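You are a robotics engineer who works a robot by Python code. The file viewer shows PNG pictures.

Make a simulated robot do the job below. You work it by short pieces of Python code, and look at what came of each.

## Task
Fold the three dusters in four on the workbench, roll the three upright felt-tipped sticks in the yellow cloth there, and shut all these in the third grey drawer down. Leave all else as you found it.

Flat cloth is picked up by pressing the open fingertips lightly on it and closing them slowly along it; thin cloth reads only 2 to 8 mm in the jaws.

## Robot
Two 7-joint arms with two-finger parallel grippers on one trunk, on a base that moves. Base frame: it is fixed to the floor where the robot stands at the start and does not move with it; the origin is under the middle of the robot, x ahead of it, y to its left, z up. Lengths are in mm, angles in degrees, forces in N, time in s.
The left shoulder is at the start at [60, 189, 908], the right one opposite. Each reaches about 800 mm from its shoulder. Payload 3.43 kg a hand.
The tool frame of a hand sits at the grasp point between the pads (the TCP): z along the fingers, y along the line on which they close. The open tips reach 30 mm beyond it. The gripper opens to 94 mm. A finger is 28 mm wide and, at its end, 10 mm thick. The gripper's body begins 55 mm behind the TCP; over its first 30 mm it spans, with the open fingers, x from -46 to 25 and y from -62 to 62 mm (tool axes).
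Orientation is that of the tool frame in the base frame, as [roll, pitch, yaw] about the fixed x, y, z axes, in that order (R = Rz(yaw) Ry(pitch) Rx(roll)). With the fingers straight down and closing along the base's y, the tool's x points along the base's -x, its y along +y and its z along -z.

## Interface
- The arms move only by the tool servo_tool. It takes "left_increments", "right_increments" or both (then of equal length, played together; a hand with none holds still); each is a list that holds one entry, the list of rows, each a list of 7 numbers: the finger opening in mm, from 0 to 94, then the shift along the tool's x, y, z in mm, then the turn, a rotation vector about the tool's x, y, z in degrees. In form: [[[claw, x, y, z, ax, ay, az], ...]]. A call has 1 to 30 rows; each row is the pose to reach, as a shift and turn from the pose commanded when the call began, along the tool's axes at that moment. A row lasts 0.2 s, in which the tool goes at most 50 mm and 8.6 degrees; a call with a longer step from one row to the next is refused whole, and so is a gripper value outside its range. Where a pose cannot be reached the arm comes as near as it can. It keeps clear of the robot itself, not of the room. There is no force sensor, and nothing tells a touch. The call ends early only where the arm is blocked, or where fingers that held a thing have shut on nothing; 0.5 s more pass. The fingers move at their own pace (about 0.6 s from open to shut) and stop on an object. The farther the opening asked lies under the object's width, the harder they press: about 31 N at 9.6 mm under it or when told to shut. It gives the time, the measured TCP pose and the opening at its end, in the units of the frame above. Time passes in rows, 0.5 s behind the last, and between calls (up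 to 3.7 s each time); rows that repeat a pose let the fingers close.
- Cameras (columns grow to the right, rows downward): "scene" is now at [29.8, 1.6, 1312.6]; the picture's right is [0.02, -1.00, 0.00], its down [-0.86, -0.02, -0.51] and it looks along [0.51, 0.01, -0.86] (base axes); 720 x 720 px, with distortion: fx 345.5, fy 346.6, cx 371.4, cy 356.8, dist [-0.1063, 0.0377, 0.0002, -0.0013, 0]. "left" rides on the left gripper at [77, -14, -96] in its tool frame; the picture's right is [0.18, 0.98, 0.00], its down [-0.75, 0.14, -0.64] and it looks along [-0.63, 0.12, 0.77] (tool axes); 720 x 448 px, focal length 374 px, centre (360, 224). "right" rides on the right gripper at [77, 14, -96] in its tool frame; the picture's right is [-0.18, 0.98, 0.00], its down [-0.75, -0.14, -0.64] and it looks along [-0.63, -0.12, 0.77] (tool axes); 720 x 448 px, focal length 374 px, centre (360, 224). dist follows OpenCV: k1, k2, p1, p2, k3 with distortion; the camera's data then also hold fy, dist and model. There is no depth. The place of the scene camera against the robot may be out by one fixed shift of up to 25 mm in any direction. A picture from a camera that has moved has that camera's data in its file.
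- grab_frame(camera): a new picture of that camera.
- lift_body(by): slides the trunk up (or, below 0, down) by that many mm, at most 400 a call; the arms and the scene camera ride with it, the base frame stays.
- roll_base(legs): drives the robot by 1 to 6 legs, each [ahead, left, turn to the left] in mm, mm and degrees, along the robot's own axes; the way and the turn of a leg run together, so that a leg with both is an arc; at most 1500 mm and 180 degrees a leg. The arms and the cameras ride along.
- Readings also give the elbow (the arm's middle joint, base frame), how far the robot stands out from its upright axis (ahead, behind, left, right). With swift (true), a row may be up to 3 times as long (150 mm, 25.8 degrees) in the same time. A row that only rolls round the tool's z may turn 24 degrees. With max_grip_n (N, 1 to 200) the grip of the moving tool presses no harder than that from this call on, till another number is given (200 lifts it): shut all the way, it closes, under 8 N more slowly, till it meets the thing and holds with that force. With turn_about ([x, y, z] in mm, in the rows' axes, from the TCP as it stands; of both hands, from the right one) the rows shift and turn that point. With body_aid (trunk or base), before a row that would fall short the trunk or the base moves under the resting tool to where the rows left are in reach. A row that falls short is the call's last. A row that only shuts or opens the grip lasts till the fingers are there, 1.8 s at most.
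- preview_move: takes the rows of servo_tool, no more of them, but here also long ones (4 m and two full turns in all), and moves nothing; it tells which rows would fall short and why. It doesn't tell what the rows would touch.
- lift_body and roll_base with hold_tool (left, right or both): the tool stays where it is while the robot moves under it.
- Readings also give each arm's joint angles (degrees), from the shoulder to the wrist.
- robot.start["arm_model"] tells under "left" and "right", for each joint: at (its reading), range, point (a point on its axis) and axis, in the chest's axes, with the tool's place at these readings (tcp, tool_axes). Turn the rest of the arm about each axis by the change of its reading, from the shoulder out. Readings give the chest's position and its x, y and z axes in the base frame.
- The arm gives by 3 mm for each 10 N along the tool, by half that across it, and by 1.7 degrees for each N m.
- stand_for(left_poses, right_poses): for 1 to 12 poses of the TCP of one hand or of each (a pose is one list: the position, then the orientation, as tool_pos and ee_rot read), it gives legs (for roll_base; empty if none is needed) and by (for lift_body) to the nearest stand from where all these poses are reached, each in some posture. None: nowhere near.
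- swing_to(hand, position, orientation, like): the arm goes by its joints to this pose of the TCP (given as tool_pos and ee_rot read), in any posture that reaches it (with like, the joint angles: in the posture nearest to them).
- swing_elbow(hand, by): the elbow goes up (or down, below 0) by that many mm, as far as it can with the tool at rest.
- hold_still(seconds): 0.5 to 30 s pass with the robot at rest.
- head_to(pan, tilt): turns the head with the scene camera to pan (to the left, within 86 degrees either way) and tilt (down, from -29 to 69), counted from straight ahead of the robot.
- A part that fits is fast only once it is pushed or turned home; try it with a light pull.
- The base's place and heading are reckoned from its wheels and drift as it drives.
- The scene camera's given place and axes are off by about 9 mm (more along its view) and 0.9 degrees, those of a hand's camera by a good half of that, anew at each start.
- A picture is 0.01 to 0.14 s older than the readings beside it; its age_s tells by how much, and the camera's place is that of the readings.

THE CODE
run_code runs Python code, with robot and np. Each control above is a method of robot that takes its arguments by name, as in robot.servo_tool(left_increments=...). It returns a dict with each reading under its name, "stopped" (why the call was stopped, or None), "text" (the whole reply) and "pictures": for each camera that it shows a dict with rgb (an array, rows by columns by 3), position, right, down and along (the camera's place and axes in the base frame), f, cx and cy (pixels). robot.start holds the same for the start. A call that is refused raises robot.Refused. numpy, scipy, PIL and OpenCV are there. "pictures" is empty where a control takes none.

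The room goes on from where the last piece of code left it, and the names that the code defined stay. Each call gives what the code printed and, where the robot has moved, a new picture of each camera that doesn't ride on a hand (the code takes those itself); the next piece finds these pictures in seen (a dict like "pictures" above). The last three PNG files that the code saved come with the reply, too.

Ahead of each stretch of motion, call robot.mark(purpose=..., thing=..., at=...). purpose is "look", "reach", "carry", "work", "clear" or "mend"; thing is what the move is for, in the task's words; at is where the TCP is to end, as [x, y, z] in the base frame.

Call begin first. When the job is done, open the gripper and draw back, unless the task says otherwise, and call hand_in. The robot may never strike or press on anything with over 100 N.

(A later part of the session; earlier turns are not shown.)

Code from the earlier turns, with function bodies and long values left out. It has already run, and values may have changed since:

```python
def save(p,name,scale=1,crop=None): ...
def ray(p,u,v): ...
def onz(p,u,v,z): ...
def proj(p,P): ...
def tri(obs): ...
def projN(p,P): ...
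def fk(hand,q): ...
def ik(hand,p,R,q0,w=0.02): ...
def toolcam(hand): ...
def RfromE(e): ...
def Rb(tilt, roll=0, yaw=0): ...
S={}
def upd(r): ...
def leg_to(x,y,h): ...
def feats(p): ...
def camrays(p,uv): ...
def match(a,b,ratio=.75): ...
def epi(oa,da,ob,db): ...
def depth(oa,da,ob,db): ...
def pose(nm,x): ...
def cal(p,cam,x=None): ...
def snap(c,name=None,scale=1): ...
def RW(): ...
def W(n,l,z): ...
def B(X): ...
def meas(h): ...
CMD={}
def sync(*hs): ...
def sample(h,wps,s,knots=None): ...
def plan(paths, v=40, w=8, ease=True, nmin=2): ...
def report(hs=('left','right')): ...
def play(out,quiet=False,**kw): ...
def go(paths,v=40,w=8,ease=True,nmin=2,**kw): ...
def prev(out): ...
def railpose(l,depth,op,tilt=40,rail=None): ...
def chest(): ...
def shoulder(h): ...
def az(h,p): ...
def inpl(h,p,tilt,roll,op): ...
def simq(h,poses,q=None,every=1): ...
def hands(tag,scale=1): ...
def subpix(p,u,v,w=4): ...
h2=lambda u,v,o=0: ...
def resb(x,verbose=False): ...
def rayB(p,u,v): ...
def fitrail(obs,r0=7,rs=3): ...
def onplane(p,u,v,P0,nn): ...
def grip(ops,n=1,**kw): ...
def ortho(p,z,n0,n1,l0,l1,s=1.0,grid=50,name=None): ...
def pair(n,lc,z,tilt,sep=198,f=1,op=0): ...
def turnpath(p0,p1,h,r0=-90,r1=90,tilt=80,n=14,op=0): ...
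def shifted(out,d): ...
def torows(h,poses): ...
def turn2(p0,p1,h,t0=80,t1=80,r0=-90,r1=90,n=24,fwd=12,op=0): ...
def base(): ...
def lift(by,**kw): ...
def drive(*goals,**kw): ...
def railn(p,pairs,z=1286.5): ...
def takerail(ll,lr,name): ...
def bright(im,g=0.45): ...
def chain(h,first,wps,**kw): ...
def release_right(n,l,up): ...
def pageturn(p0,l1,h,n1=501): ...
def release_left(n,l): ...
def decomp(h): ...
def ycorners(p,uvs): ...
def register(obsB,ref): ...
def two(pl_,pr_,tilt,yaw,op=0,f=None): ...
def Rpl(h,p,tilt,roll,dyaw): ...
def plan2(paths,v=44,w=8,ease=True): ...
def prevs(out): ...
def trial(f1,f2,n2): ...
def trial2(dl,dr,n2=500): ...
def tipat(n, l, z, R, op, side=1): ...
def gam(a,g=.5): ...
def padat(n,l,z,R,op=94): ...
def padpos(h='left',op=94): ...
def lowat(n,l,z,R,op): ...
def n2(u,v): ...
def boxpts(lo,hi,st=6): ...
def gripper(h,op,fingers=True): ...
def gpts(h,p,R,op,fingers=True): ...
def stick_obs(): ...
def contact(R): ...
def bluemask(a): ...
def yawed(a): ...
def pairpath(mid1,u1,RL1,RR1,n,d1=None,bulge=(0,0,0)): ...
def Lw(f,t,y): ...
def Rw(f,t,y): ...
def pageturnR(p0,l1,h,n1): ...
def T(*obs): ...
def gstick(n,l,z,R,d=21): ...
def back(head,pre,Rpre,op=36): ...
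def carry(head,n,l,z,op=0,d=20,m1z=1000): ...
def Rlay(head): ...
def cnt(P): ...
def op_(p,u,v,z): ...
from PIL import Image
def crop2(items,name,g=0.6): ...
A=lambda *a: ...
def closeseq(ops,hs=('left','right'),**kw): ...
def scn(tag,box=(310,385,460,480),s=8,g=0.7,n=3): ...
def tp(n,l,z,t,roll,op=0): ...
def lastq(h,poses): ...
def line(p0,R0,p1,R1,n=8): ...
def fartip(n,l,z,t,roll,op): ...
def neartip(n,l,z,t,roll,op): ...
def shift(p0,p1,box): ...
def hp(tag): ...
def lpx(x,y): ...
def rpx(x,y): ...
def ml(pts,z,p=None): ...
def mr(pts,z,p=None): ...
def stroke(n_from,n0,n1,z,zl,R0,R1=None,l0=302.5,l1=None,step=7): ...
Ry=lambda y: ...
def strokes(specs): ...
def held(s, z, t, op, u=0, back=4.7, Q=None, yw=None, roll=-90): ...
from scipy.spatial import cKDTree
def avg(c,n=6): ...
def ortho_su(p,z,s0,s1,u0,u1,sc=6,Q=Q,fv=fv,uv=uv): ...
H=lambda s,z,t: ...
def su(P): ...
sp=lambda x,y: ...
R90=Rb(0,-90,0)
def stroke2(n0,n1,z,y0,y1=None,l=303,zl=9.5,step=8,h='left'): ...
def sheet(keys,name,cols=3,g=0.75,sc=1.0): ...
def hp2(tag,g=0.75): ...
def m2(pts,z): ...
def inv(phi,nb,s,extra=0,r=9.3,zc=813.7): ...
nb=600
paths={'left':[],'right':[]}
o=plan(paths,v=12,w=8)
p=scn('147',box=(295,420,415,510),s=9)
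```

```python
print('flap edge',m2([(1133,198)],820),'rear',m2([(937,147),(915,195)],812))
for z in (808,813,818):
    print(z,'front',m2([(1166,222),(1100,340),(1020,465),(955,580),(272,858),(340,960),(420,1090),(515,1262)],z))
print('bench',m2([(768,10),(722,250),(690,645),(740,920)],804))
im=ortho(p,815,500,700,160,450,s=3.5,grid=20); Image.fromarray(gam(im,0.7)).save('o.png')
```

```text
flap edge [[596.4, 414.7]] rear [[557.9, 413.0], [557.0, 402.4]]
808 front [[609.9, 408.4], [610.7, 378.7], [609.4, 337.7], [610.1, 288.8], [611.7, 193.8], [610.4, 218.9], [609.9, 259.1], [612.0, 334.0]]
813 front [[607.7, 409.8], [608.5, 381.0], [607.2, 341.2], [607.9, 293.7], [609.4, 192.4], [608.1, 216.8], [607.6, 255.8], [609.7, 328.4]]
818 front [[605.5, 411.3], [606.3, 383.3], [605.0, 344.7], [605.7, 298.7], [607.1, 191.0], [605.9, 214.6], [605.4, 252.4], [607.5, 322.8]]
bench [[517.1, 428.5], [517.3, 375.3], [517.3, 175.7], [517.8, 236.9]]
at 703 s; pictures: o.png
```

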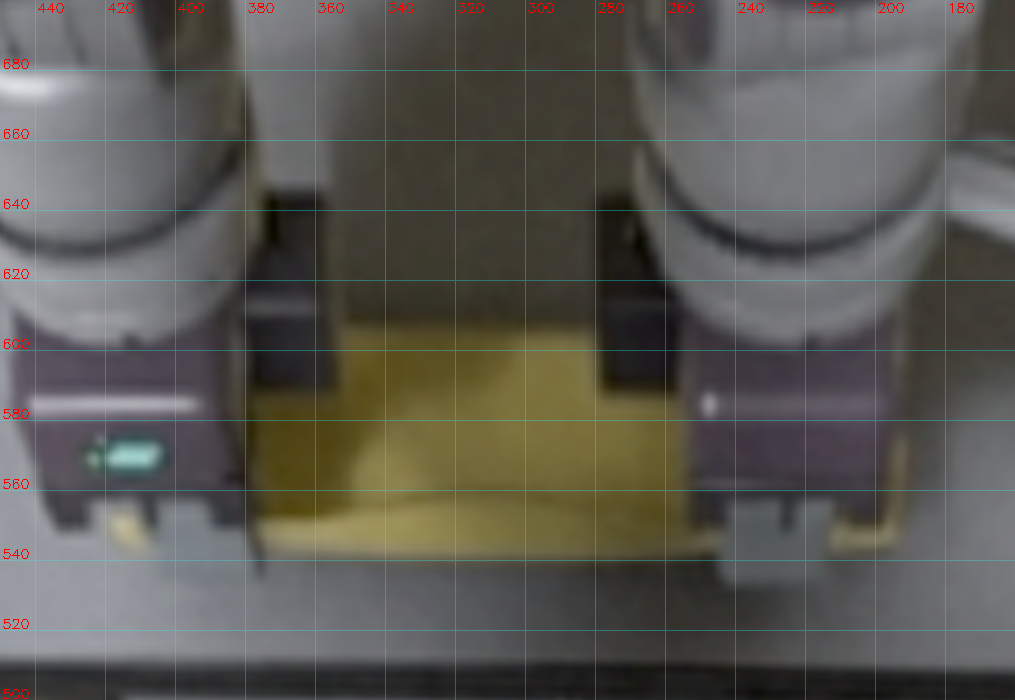

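```python
robot.mark(purpose='work',thing='yellow cloth (wrap it round the sticks)',at=W(*tp(529,380,811,-10,90)[0]).tolist())
pl=[(528,840),(526,829),(526.5,819),(528.5,812),(529,810.5)]
o={'left':[tp(n,380,z-1,-10,90) for n,z in pl],'right':[tp(n+5.5,228,z+0.8,-10,-90) for n,z in pl]}
play(o)
L,Rr=hp2('148')
```

```text
rows 5 t 704.3
left [533.  382.2 835.9] err(tool) [ 2.2 -0.8 -1. ] rot [-0.1 -0.1 -0.2] open 2.4 q [-10.9, 54.9, 32.5, 90.1, 9.5, 12.2, -88.1]
right [538.4 228.1 835.6] err(tool) [-0.1  0.6  1.1] rot [0.3 0.2 0.1] open 2.0 q [-25.5, 62.6, 20.1, 89.9, 13.8, 16.6, -78.2]
at 704 s; pictures: scene, c.png
```

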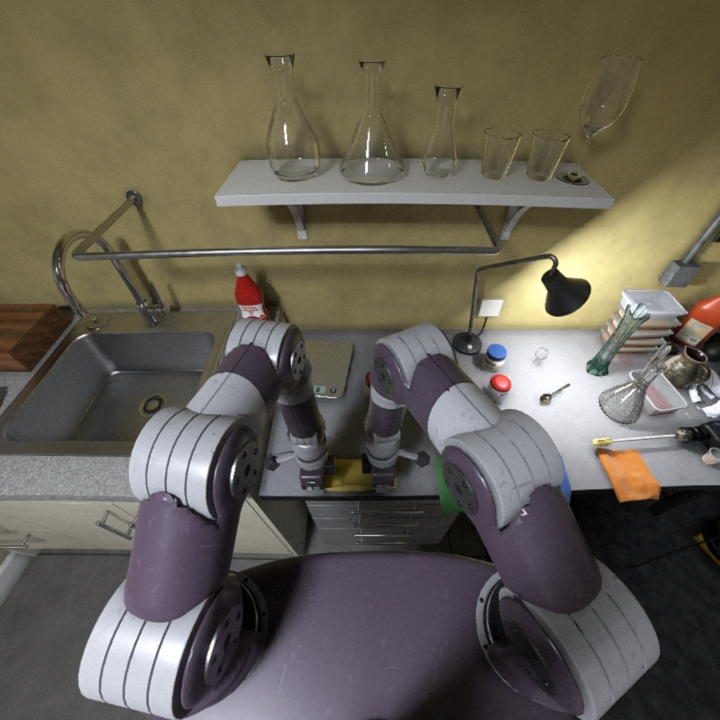

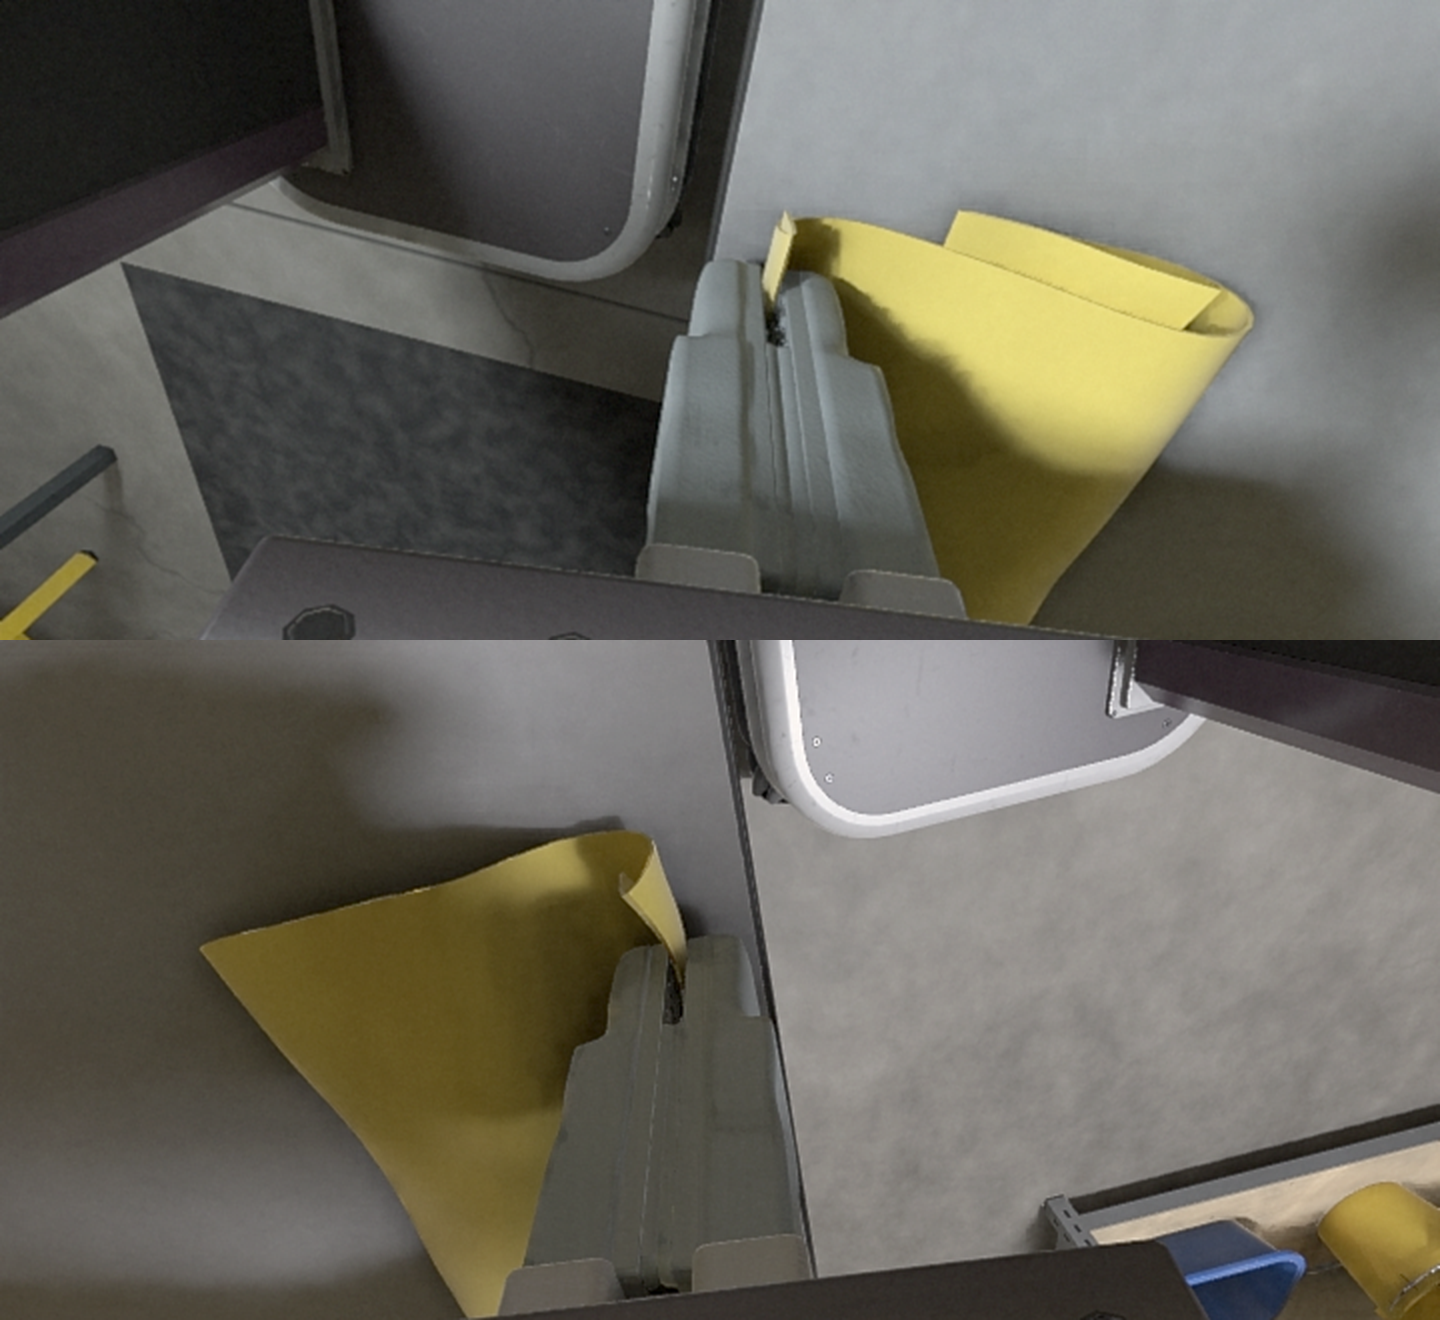

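```python
robot.mark(purpose='clear',thing='yellow cloth edge',at=W(*tp(497,380,830,-11,90)[0]).tolist())
pl=[(529,811.5,16),(529,812,16),(523,812,16),(514,812,16),(505,812,16),(497,813,16),(493,820,16),(495,834,20)]
o={'left':[tp(n,380,z-1,-10-max(0,(520-n))*0.08,90,op) for n,z,op in pl],'right':[tp(n+5.5,228,z+1.0,-10,-90,op) for n,z,op in pl]}
simq('left',o['left'],every=3); simq('right',o['right'],every=3)
play(o)
L,Rr=hp2('149')
```

```text
left 0 [534. 380. 836.] [-11  56  32  89   9  13 -87] 0.0
left 3 [519. 380. 836.] [-12  54  34  91  11  11 -89] 0.0
left 6 [499. 380. 844.] [-12  52  36  94  14  11 -91] 0.0
left 7 [501. 380. 858.] [-12  49  35  96  13  12 -90] 0.0
right 0 [539. 228. 838.] [-25  63  20  89  14  18 -79] 0.0
right 3 [524. 228. 838.] [-26  61  22  92  17  15 -81] 0.0
right 6 [503. 228. 846.] [-28  57  25  95  22  12 -84] 0.0
right 7 [505. 228. 860.] [-28  55  24  97  20  13 -83] 0.0
rows 8 t 706.4
left [500.1 381.4 859.8] err(tool) [ 1.4 -0.8 -1.6] rot [ 0.1 -0.1 -0.2] open 20.4 q [-11.9, 48.1, 35.8, 96.5, 13.3, 11.6, -91.0]
right [504.2 227.5 859.9] err(tool) [0.5 0.8 0.5] rot [0.3 0.3 0.2] open 20.0 q [-27.9, 56.4, 21.3, 99.8, 20.9, 11.9, -83.1]
at 706 s; pictures: scene, c.png
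```

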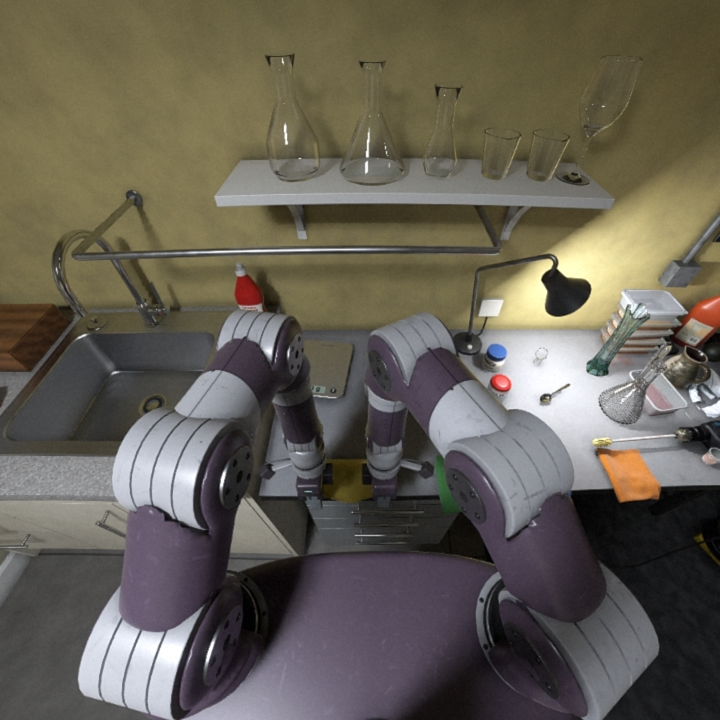

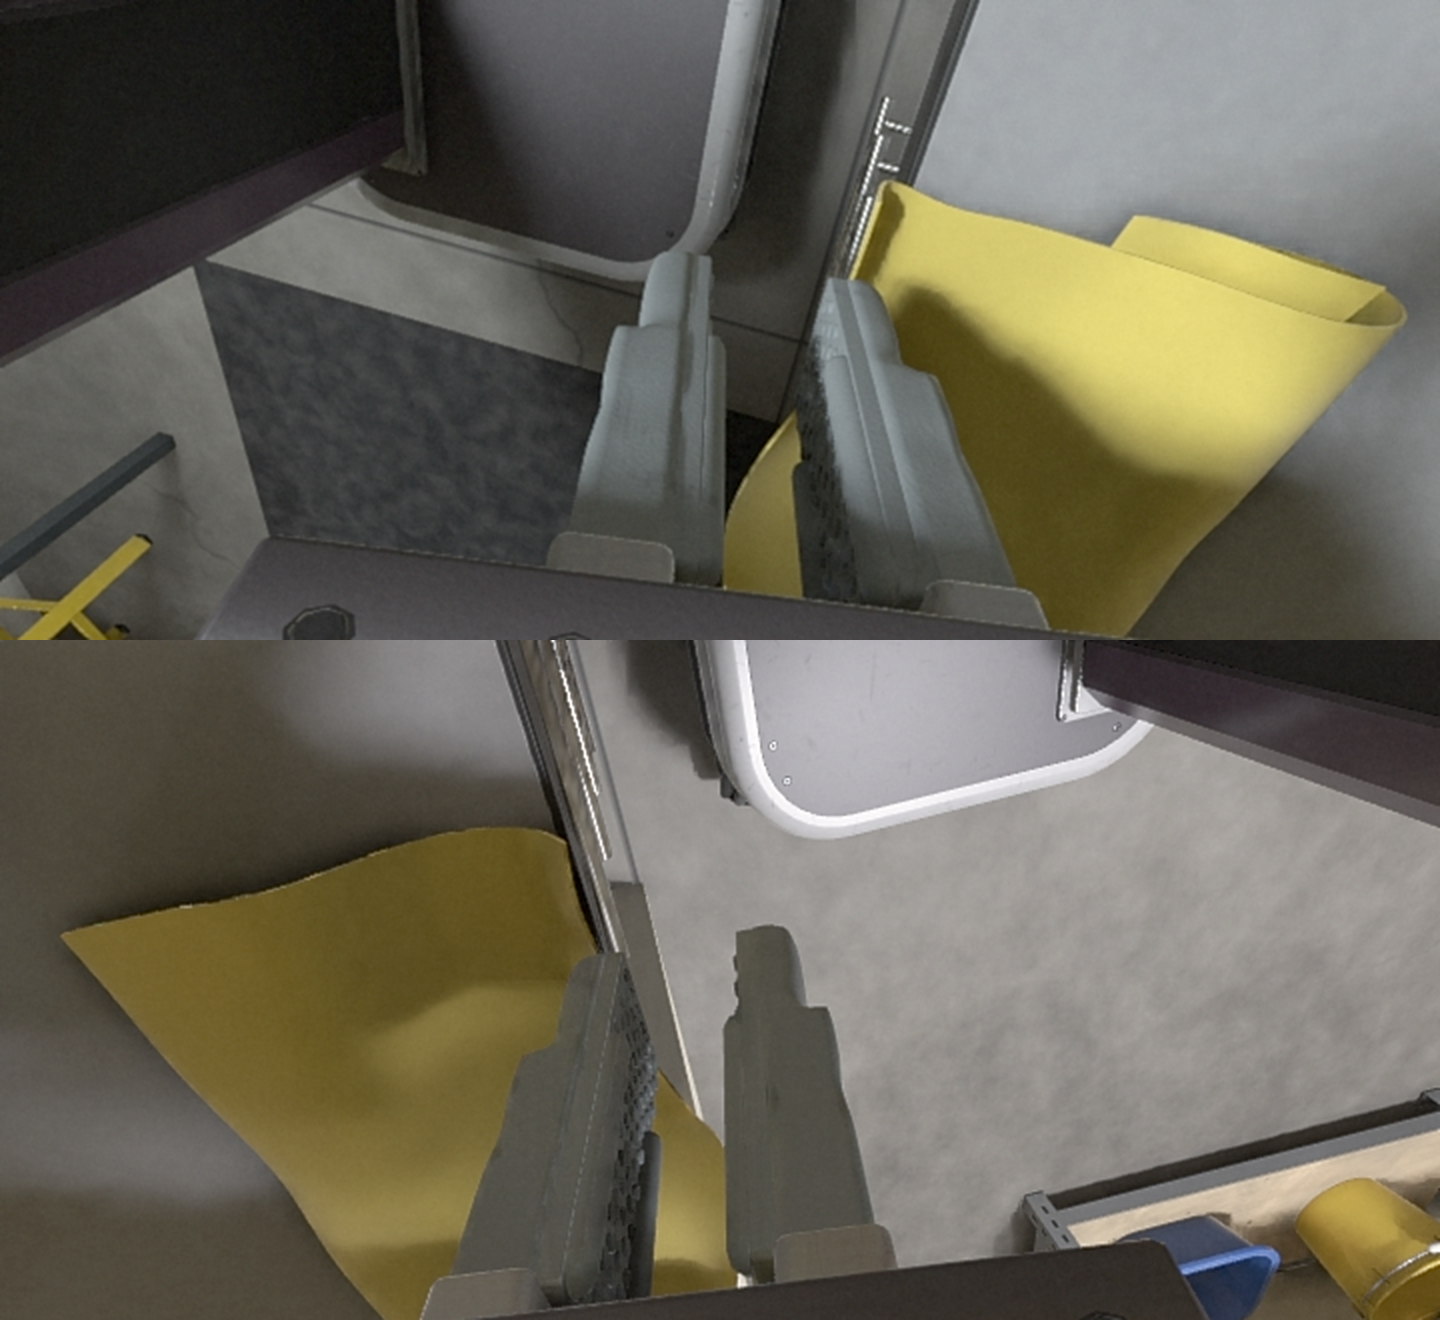

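```python
print('flap edge',m2([(1385,287)],820),'rear',m2([(1135,217),(1113,245)],812))
for z in (813,818):
    print(z,'front',m2([(1405,318),(1300,435),(1200,545),(1130,632),(63,936),(170,1060),(280,1180),(380,1315)],z))
print('bench',m2([(975,10),(912,180),(500,645),(553,820)],804))
print('tail',m2([(885,185),(795,420),(728,520),(566,845),(595,945),(715,1135),(740,1280)],808))
print('bump',m2([(440,1030),(400,1260)],822))
p=scn('149',box=(295,430,415,520),s=9)
```

```text
flap edge [[597.2, 415.6]] rear [[556.5, 414.1], [555.4, 408.2]]
813 front [[608.7, 409.3], [608.4, 381.0], [607.8, 346.7], [609.2, 312.8], [610.4, 191.7], [610.2, 221.8], [608.7, 260.6], [612.2, 318.9]]
818 front [[605.1, 410.8], [604.8, 383.6], [604.3, 350.4], [605.6, 317.6], [606.6, 190.2], [606.5, 219.3], [605.0, 256.7], [608.4, 313.0]]
bench [[516.9, 438.4], [516.3, 407.8], [516.5, 165.4], [517.6, 196.6]]
tail [[511.3, 406.8], [508.2, 345.7], [498.5, 305.4], [516.3, 200.7], [517.3, 223.6], [502.8, 288.3], [507.6, 354.9]]
bump [[552.1, 226.3], [590.6, 289.3]]
at 706 s; pictures: sc.png
```

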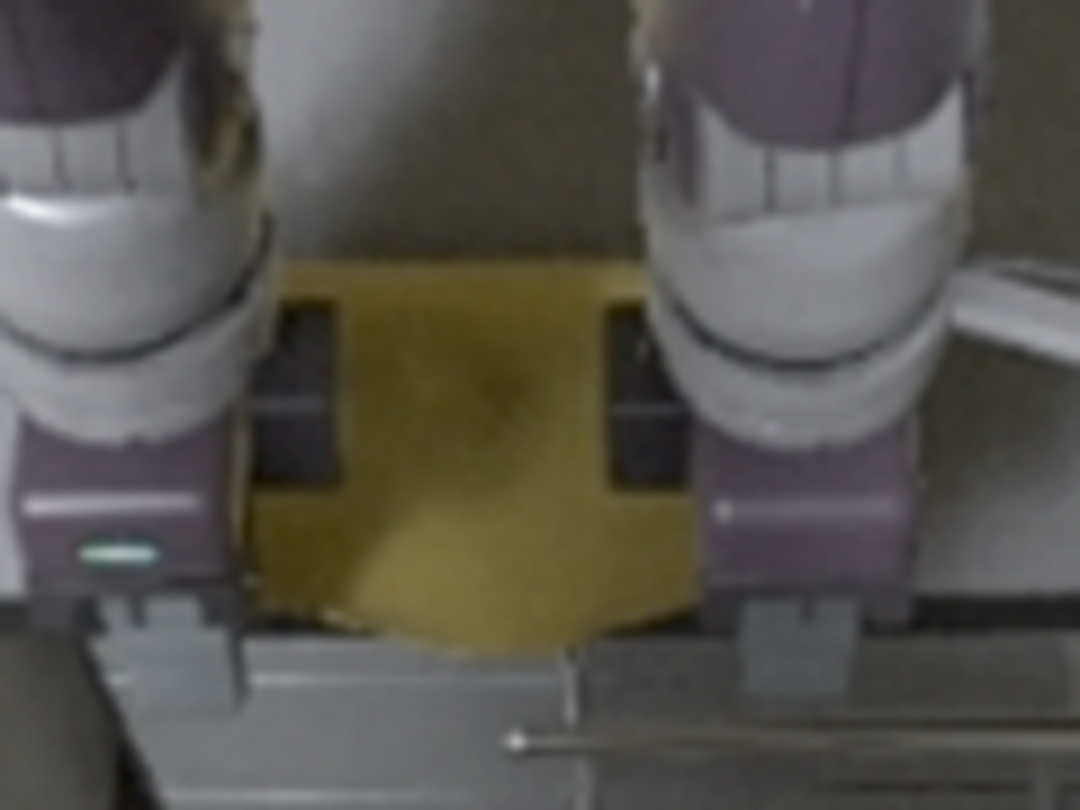

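```python
paths={'left':[(A(525,372,872),Rb(-8,62,-2),45),(A(555,335,876),Rb(-3,28,-7),80),(A(571,308,868),Rb(0,4,-11),94),(A(573,303,857),Ry(-13),94)],
       'right':[(A(530,192,876),Rb(-7,-90,0),45),(A(580,150,878),Rb(-3,-90,0),80),(A(612,141,872),R90,94),(A(620,140,868),R90,94)]}
o=plan(paths,v=30,w=8)
dm=[]
for (a,b) in zip(o['left'],o['right']):
    PL=gpts('left',*a); PR=gpts('right',*b); dm.append(round(cKDTree(PL).query(PR)[0].min()))
print(dm); simq('left',o['left'],every=3); simq('right',o['right'],every=4)
for z in (850,847): o['left'].append((A(573,303,z),Ry(-13),94)); o['right'].append(o['right'][-1])
robot.mark(purpose='reach',thing='yellow cloth roll',at=W(573,303,847).tolist())
if min(dm)>25:
    play(o)
    L,Rr=hp('150')
```

```text
[58, 60, 61, 63, 65, 65, 64, 60, 56, 51, 47, 46]
left 0 [503. 380. 860.] [-12  49  35  96  13  11 -87] 0.0
left 3 [523. 373. 872.] [-13  49  30  99  10  10 -62] 0.0
left 6 [547. 347. 876.] [-17  51  26  99   8   9 -34] 0.0
left 9 [567. 316. 872.] [-21  54  23  96   2   8  -1] 0.0
left 11 [573. 303. 857.] [-23  57  22  93   0   8  10] 0.0
right 0 [507. 224. 863.] [-27  56  21 100  21  12 -84] 0.0
right 4 [538. 183. 877.] [-19  54  20 102  12  10 -83] 0.0
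right 8 [590. 146. 877.] [-12  56  17  98   2  11 -80] 0.0
right 11 [620. 140. 868.] [-11  60  15  92   0  12 -80] 0.0
rows 14 t 709.7
left [572.7 304.3 849.5] err(tool) [ 0.6  1.2 -2.5] rot [-0.   0.2  0. ] open 94.0 q [-22.8, 59.3, 20.1, 94.0, 0.5, 6.7, 9.5]
right [618.9 139.3 867.2] err(tool) [0.7 1.1 0.8] rot [-0.1  0.2  0.1] open 94.0 q [-10.7, 59.4, 16.1, 92.4, -0.9, 12.0, -78.7]
at 711 s; pictures: scene, c.png
```

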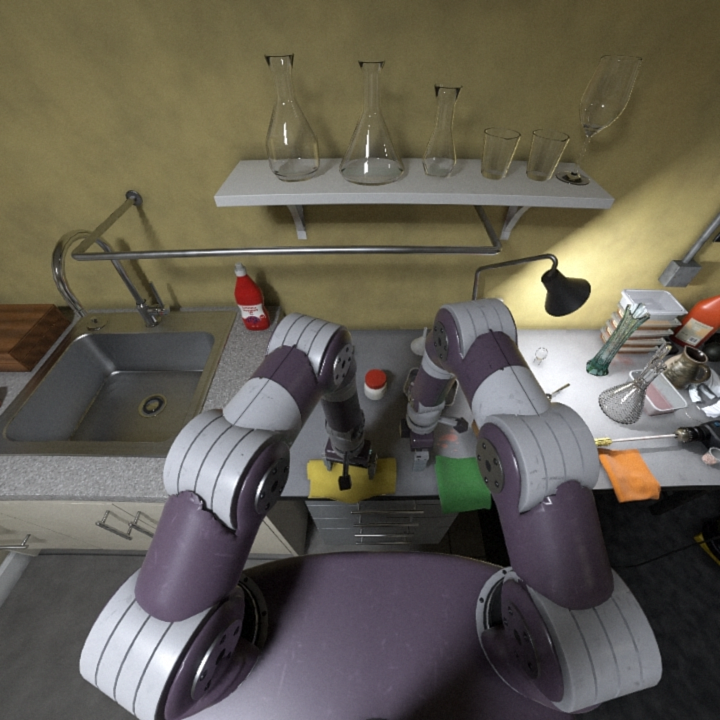

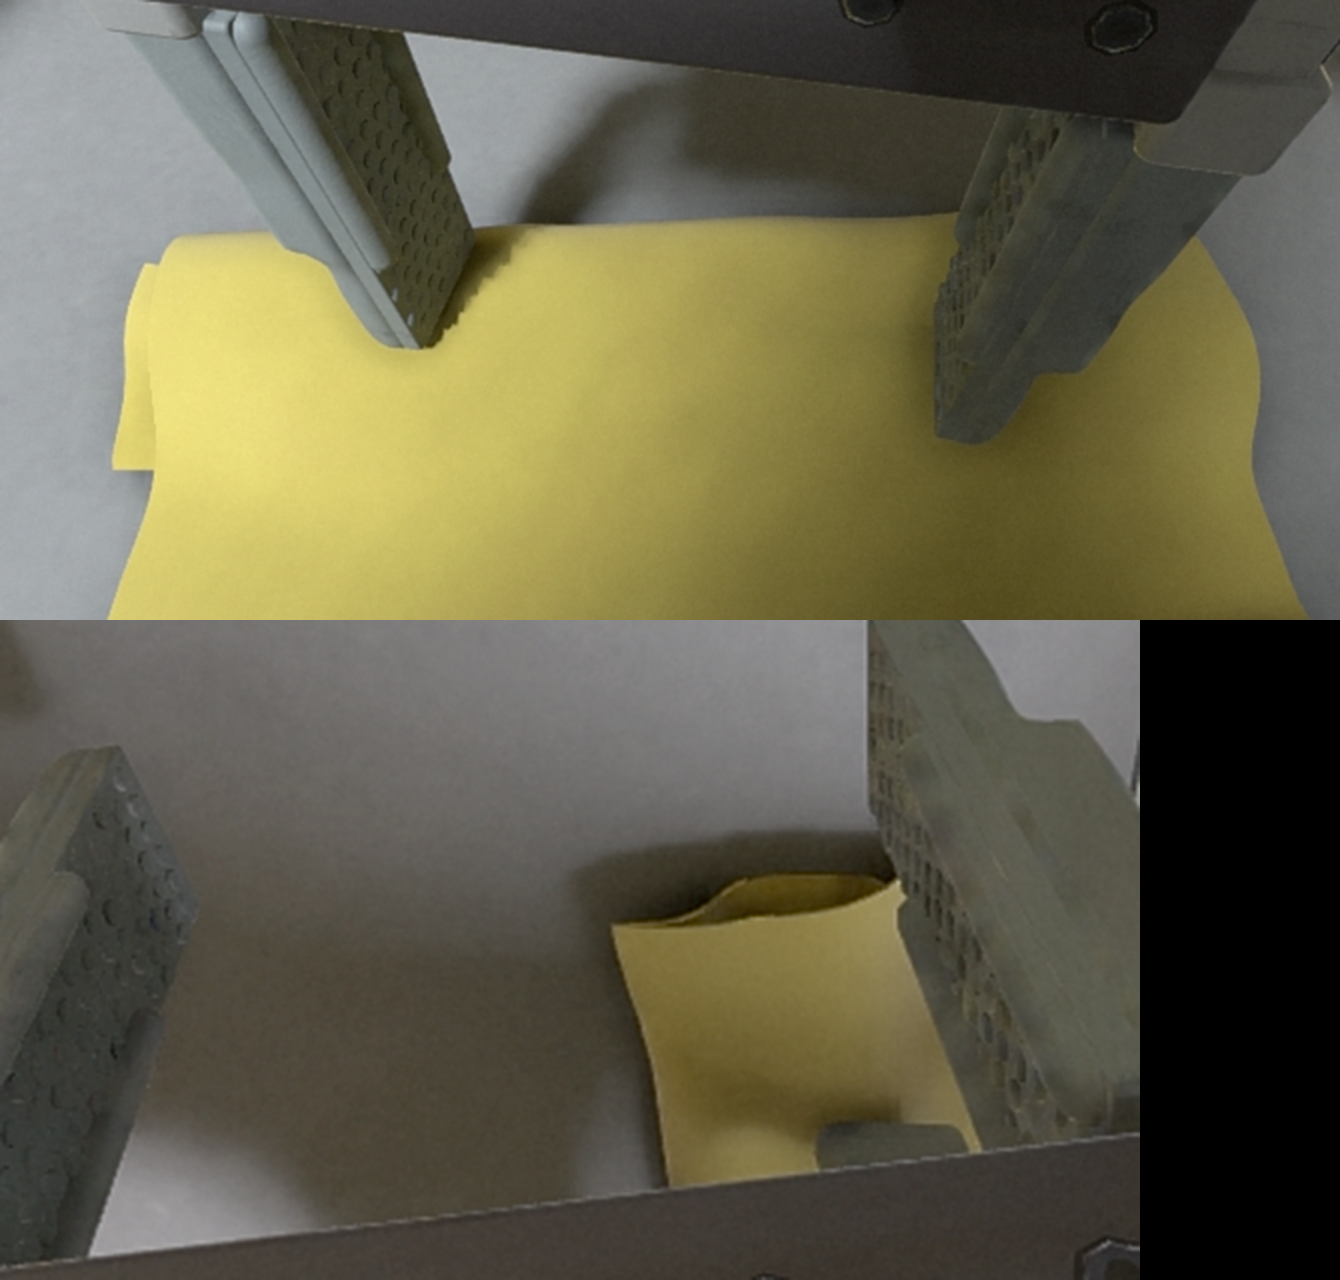

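```python
robot.mark(purpose='work',thing='yellow cloth (roll the sticks in it)',at=W(609,303,846.3).tolist())
rows=[(A(n,303,846.3),Ry(-13),94) for n in (578,585.5,593.5,601.5,609)]
play({'left':rows})
L,Rr=hp('151')
```

```text
rows 5 t 712.5
left [609.4 304.6 850. ] err(tool) [-0.   1.7 -3.7] rot [-0.   0.3  0.1] open 94.0 q [-20.8, 62.7, 16.8, 87.3, 0.0, 13.3, 7.9]
at 714 s; pictures: scene, c.png
```

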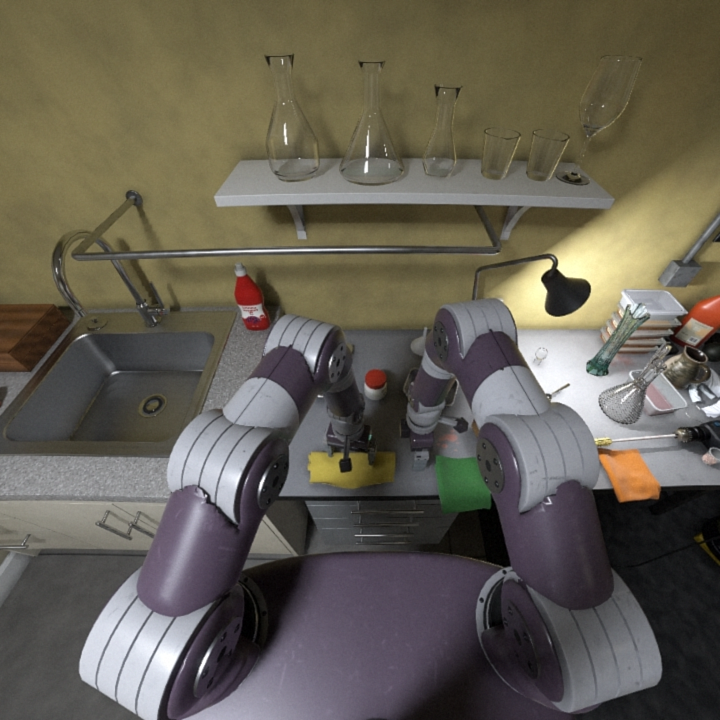

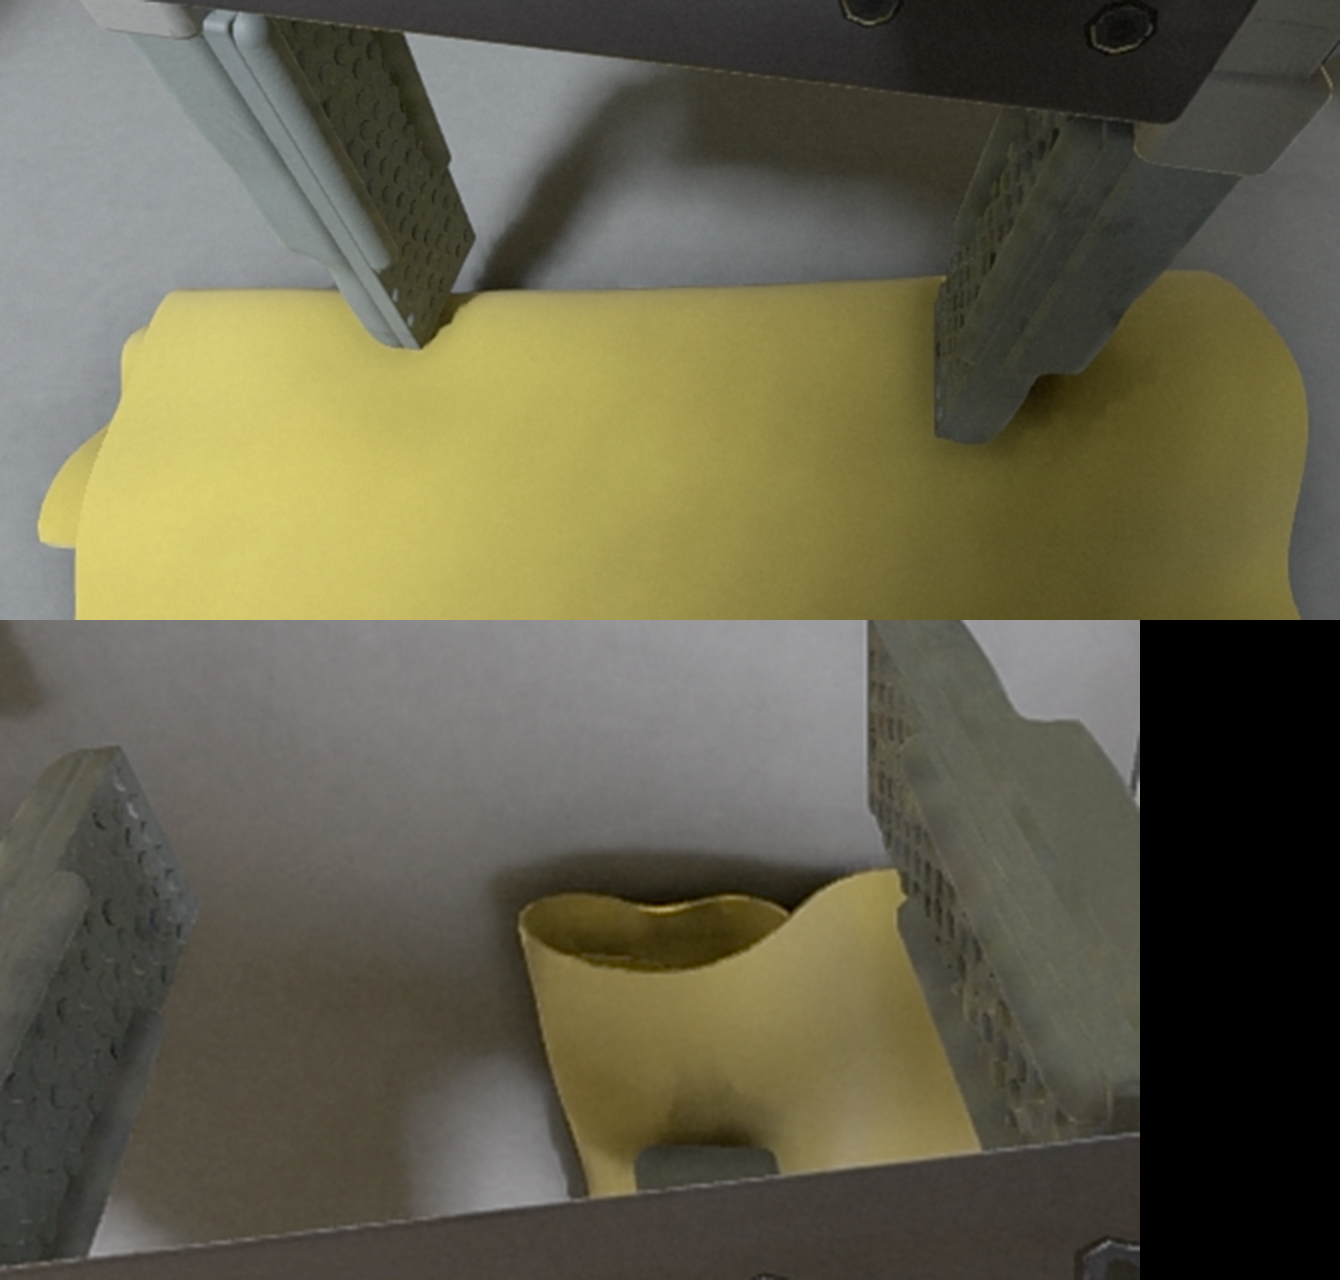

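```python
print('front',np.round(ml([(170,293),(330,291),(480,293),(700,287),(940,278),(1200,271)],818))[:,:2].tolist())
print('rearL',np.round(ml([(42,543)],810)),'grey',np.round(ml([(1060,400)],819)))
print('R',np.round(mr([(520,920),(790,912),(590,1190),(715,1110)],815)).tolist())
im=Image.fromarray(gam(L['rgb'],0.8)).rotate(180).resize((1440,896),Image.LANCZOS); im.save('a.png')
crop2([(Rr,(330,190,500,330),8)],'c.png',0.6)
```

```text
front [[625.0, 411.0], [625.0, 379.0], [623.0, 348.0], [622.0, 302.0], [623.0, 250.0], [622.0, 193.0]]
rearL [[579. 418. 810.]] grey [[593. 235. 819.]]
R [[626.0, 188.0, 815.0], [579.0, 196.0, 815.0], [627.0, 271.0, 815.0], [597.0, 248.0, 815.0]]
at 714 s; pictures: a.png, c.png
```

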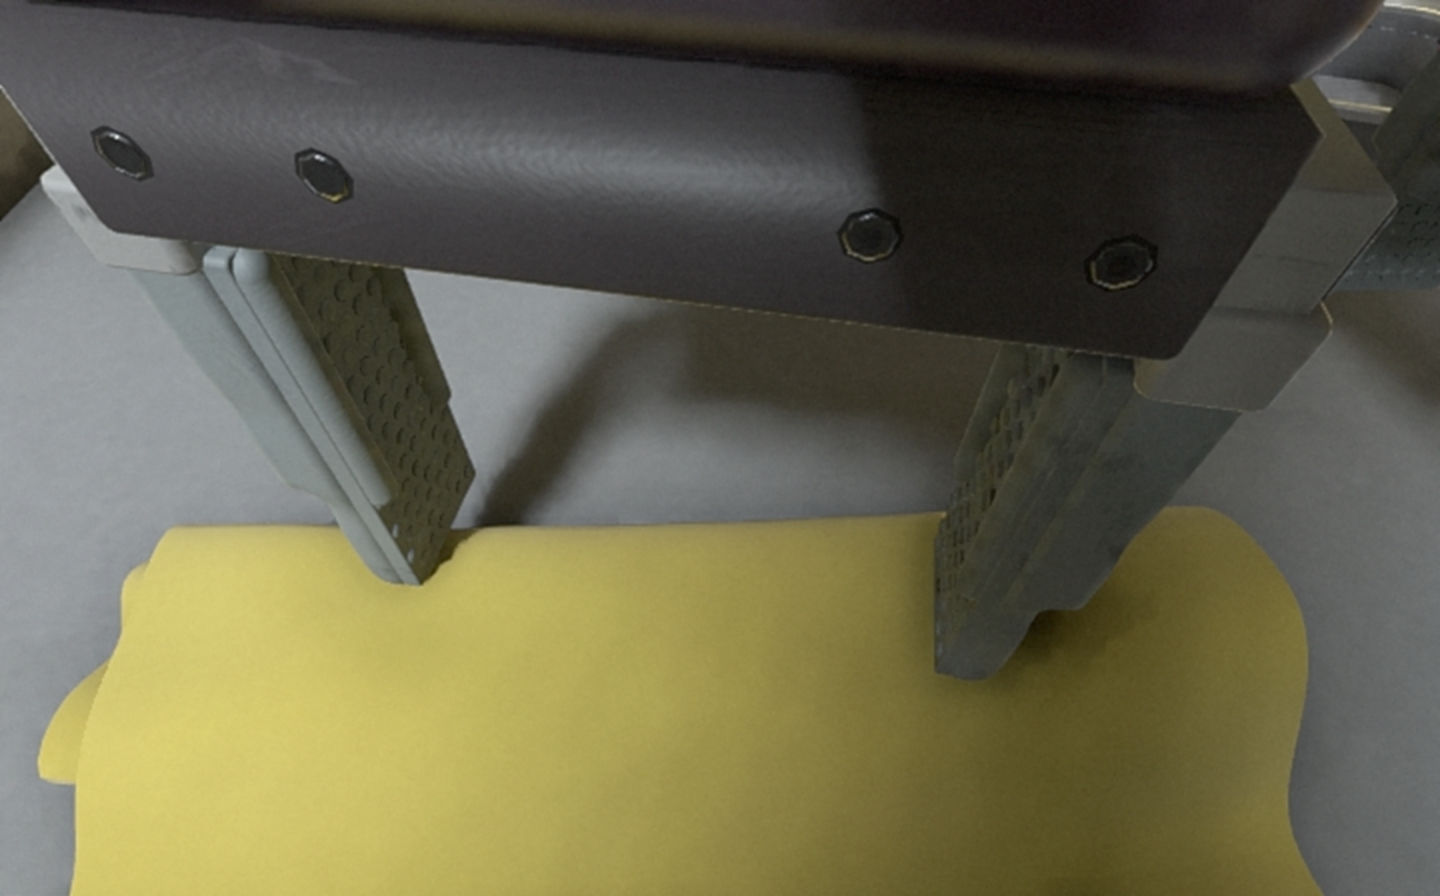

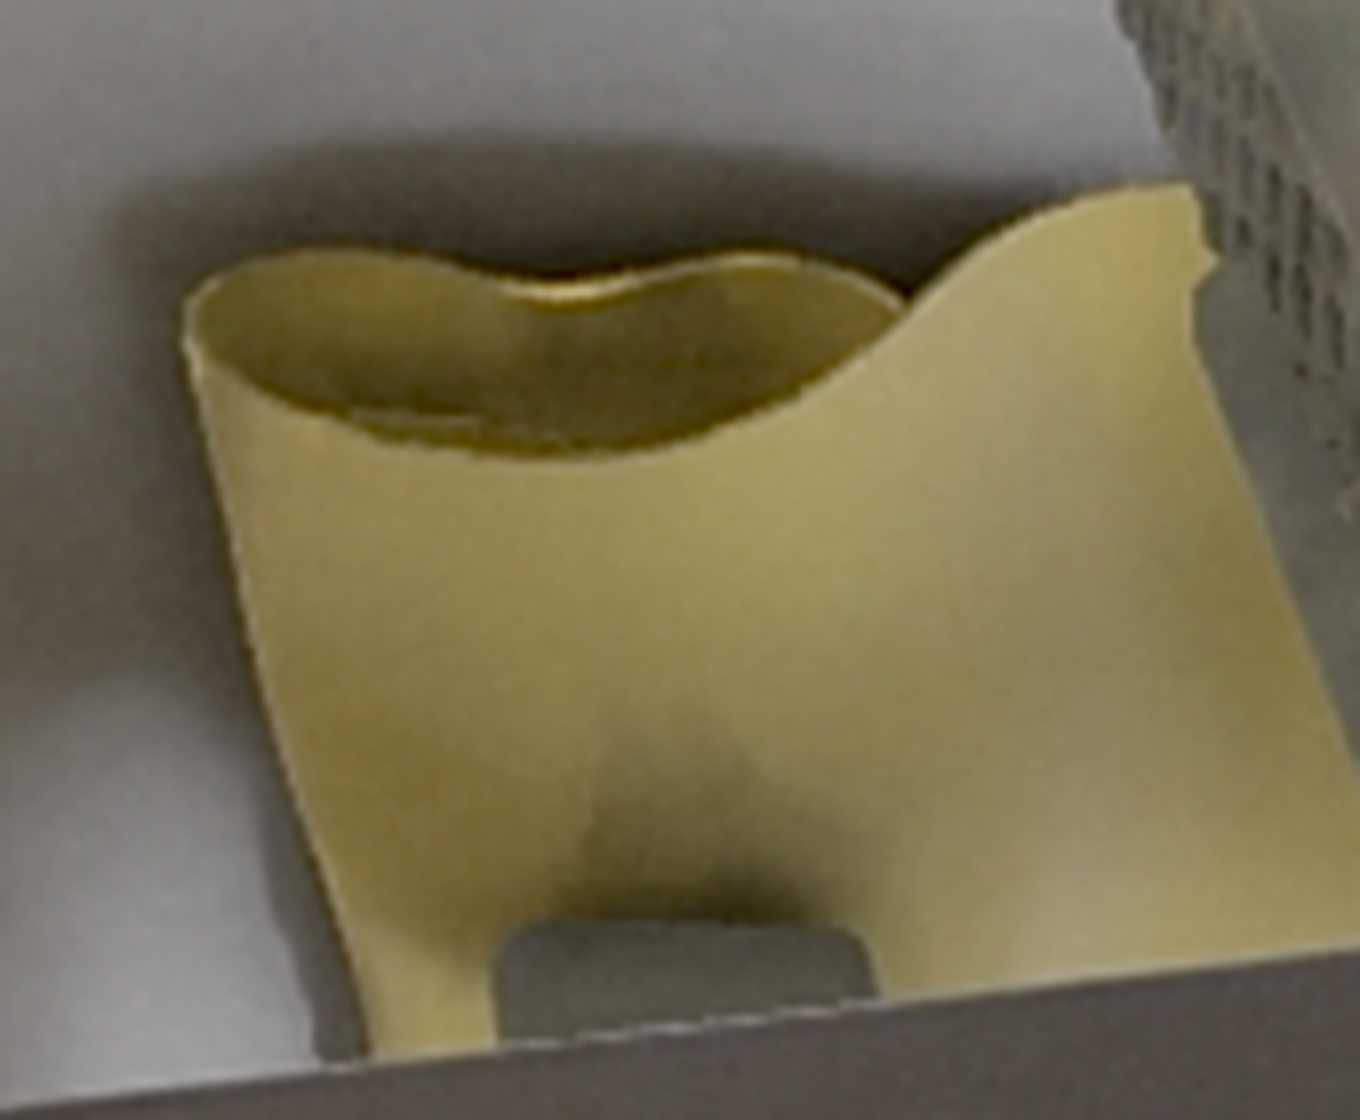

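```python
def multi(specs,z=846.7):
    sv=list(CMD['left']); rows=[]
    for n0,n1,y in specs:
        r=stroke2(n0,n1,z,y)['left']; rows+=r; CMD['left']=[r[-1][0],r[-1][1],94]
    CMD['left']=sv; return {'left':rows}
robot.mark(purpose='work',thing='yellow cloth (roll the sticks in it)',at=W(649,303,846.7).tolist())
play(multi([(595,631,-10.5),(613,649,-10.5)]))
L,Rr=hp('152')
```

```text
rows 20 t 718.1
left [648.9 304.3 849.2] err(tool) [ 0.3  1.2 -2.5] rot [-0.2  0.  -0.2] open 94.0 q [-19.0, 67.1, 13.6, 78.9, -0.7, 20.3, 9.7]
at 719 s; pictures: scene, c.png
```

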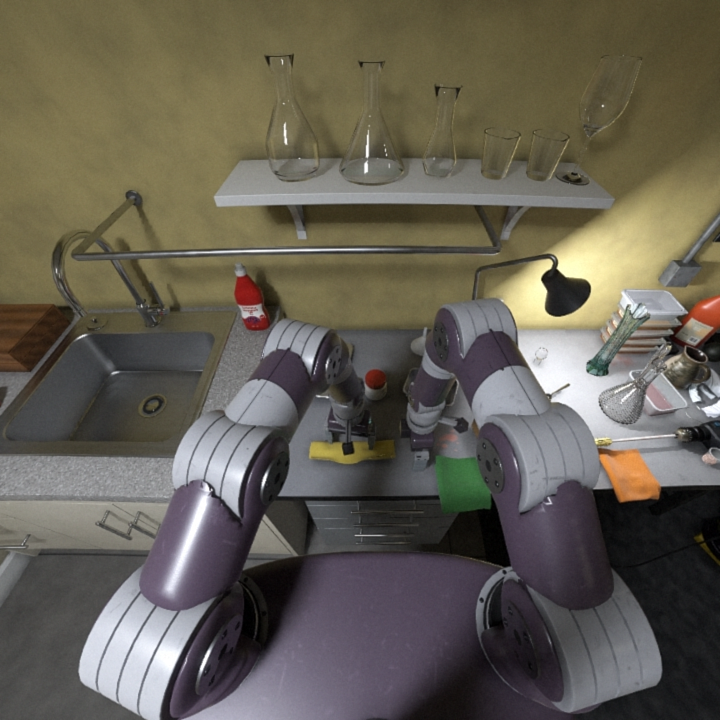

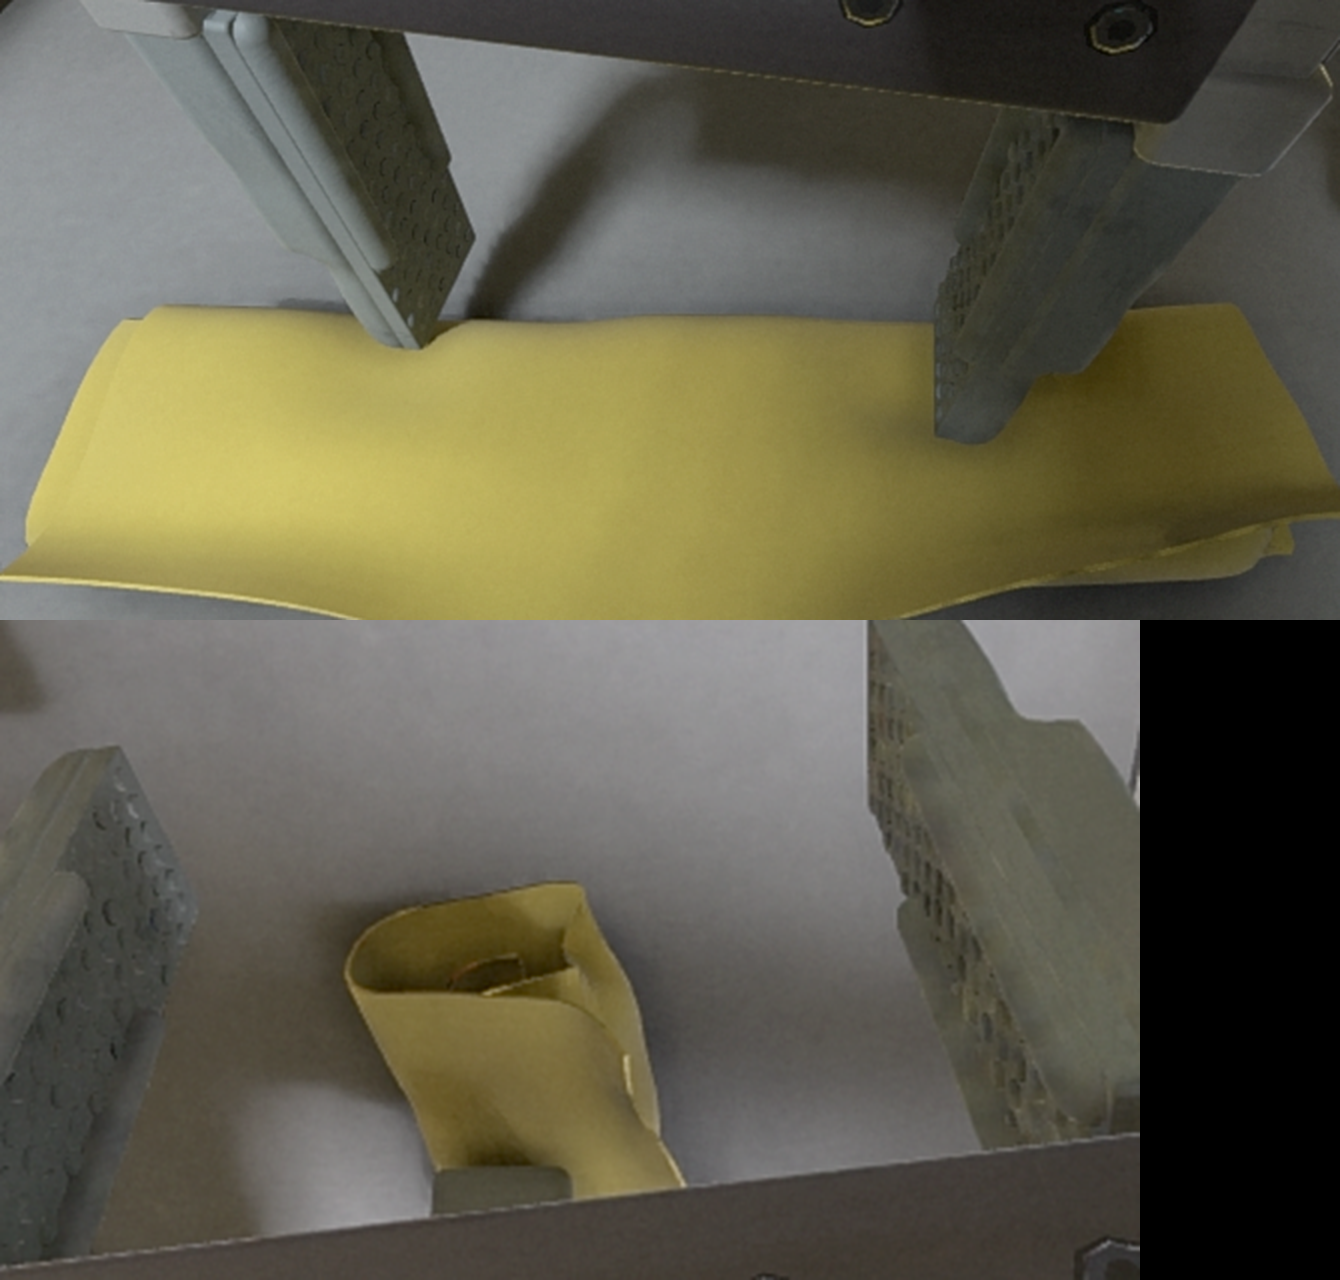

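```python
print('front',np.round(ml([(155,308),(330,312),(480,321),(700,315),(930,323),(1235,305)],818))[:,:2].tolist())
print('rear',np.round(ml([(30,540),(1100,585),(1240,575)],810)).tolist(),'grey',np.round(ml([(900,440),(1070,380)],819)).tolist(),'brown',np.round(ml([(400,395)],819)))
print('R',np.round(mr([(347,975),(585,890),(640,1020),(435,1160)],813)).tolist())
crop2([(Rr,(270,200,440,340),8)],'c.png',0.6)
p=scn('152',box=(295,415,415,480),s=10)
```

```text
front [[656.0, 413.0], [655.0, 378.0], [653.0, 347.0], [655.0, 303.0], [653.0, 256.0], [658.0, 191.0]]
rear [[614.0, 419.0, 810.0], [606.0, 234.0, 810.0], [608.0, 209.0, 810.0]] grey [[628.0, 266.0, 819.0], [640.0, 232.0, 819.0]] brown [[637. 358. 819.]]
R [[661.0, 197.0, 813.0], [614.0, 185.0, 813.0], [609.0, 220.0, 813.0], [659.0, 256.0, 813.0]]
at 719 s; pictures: c.png, sc.png
```

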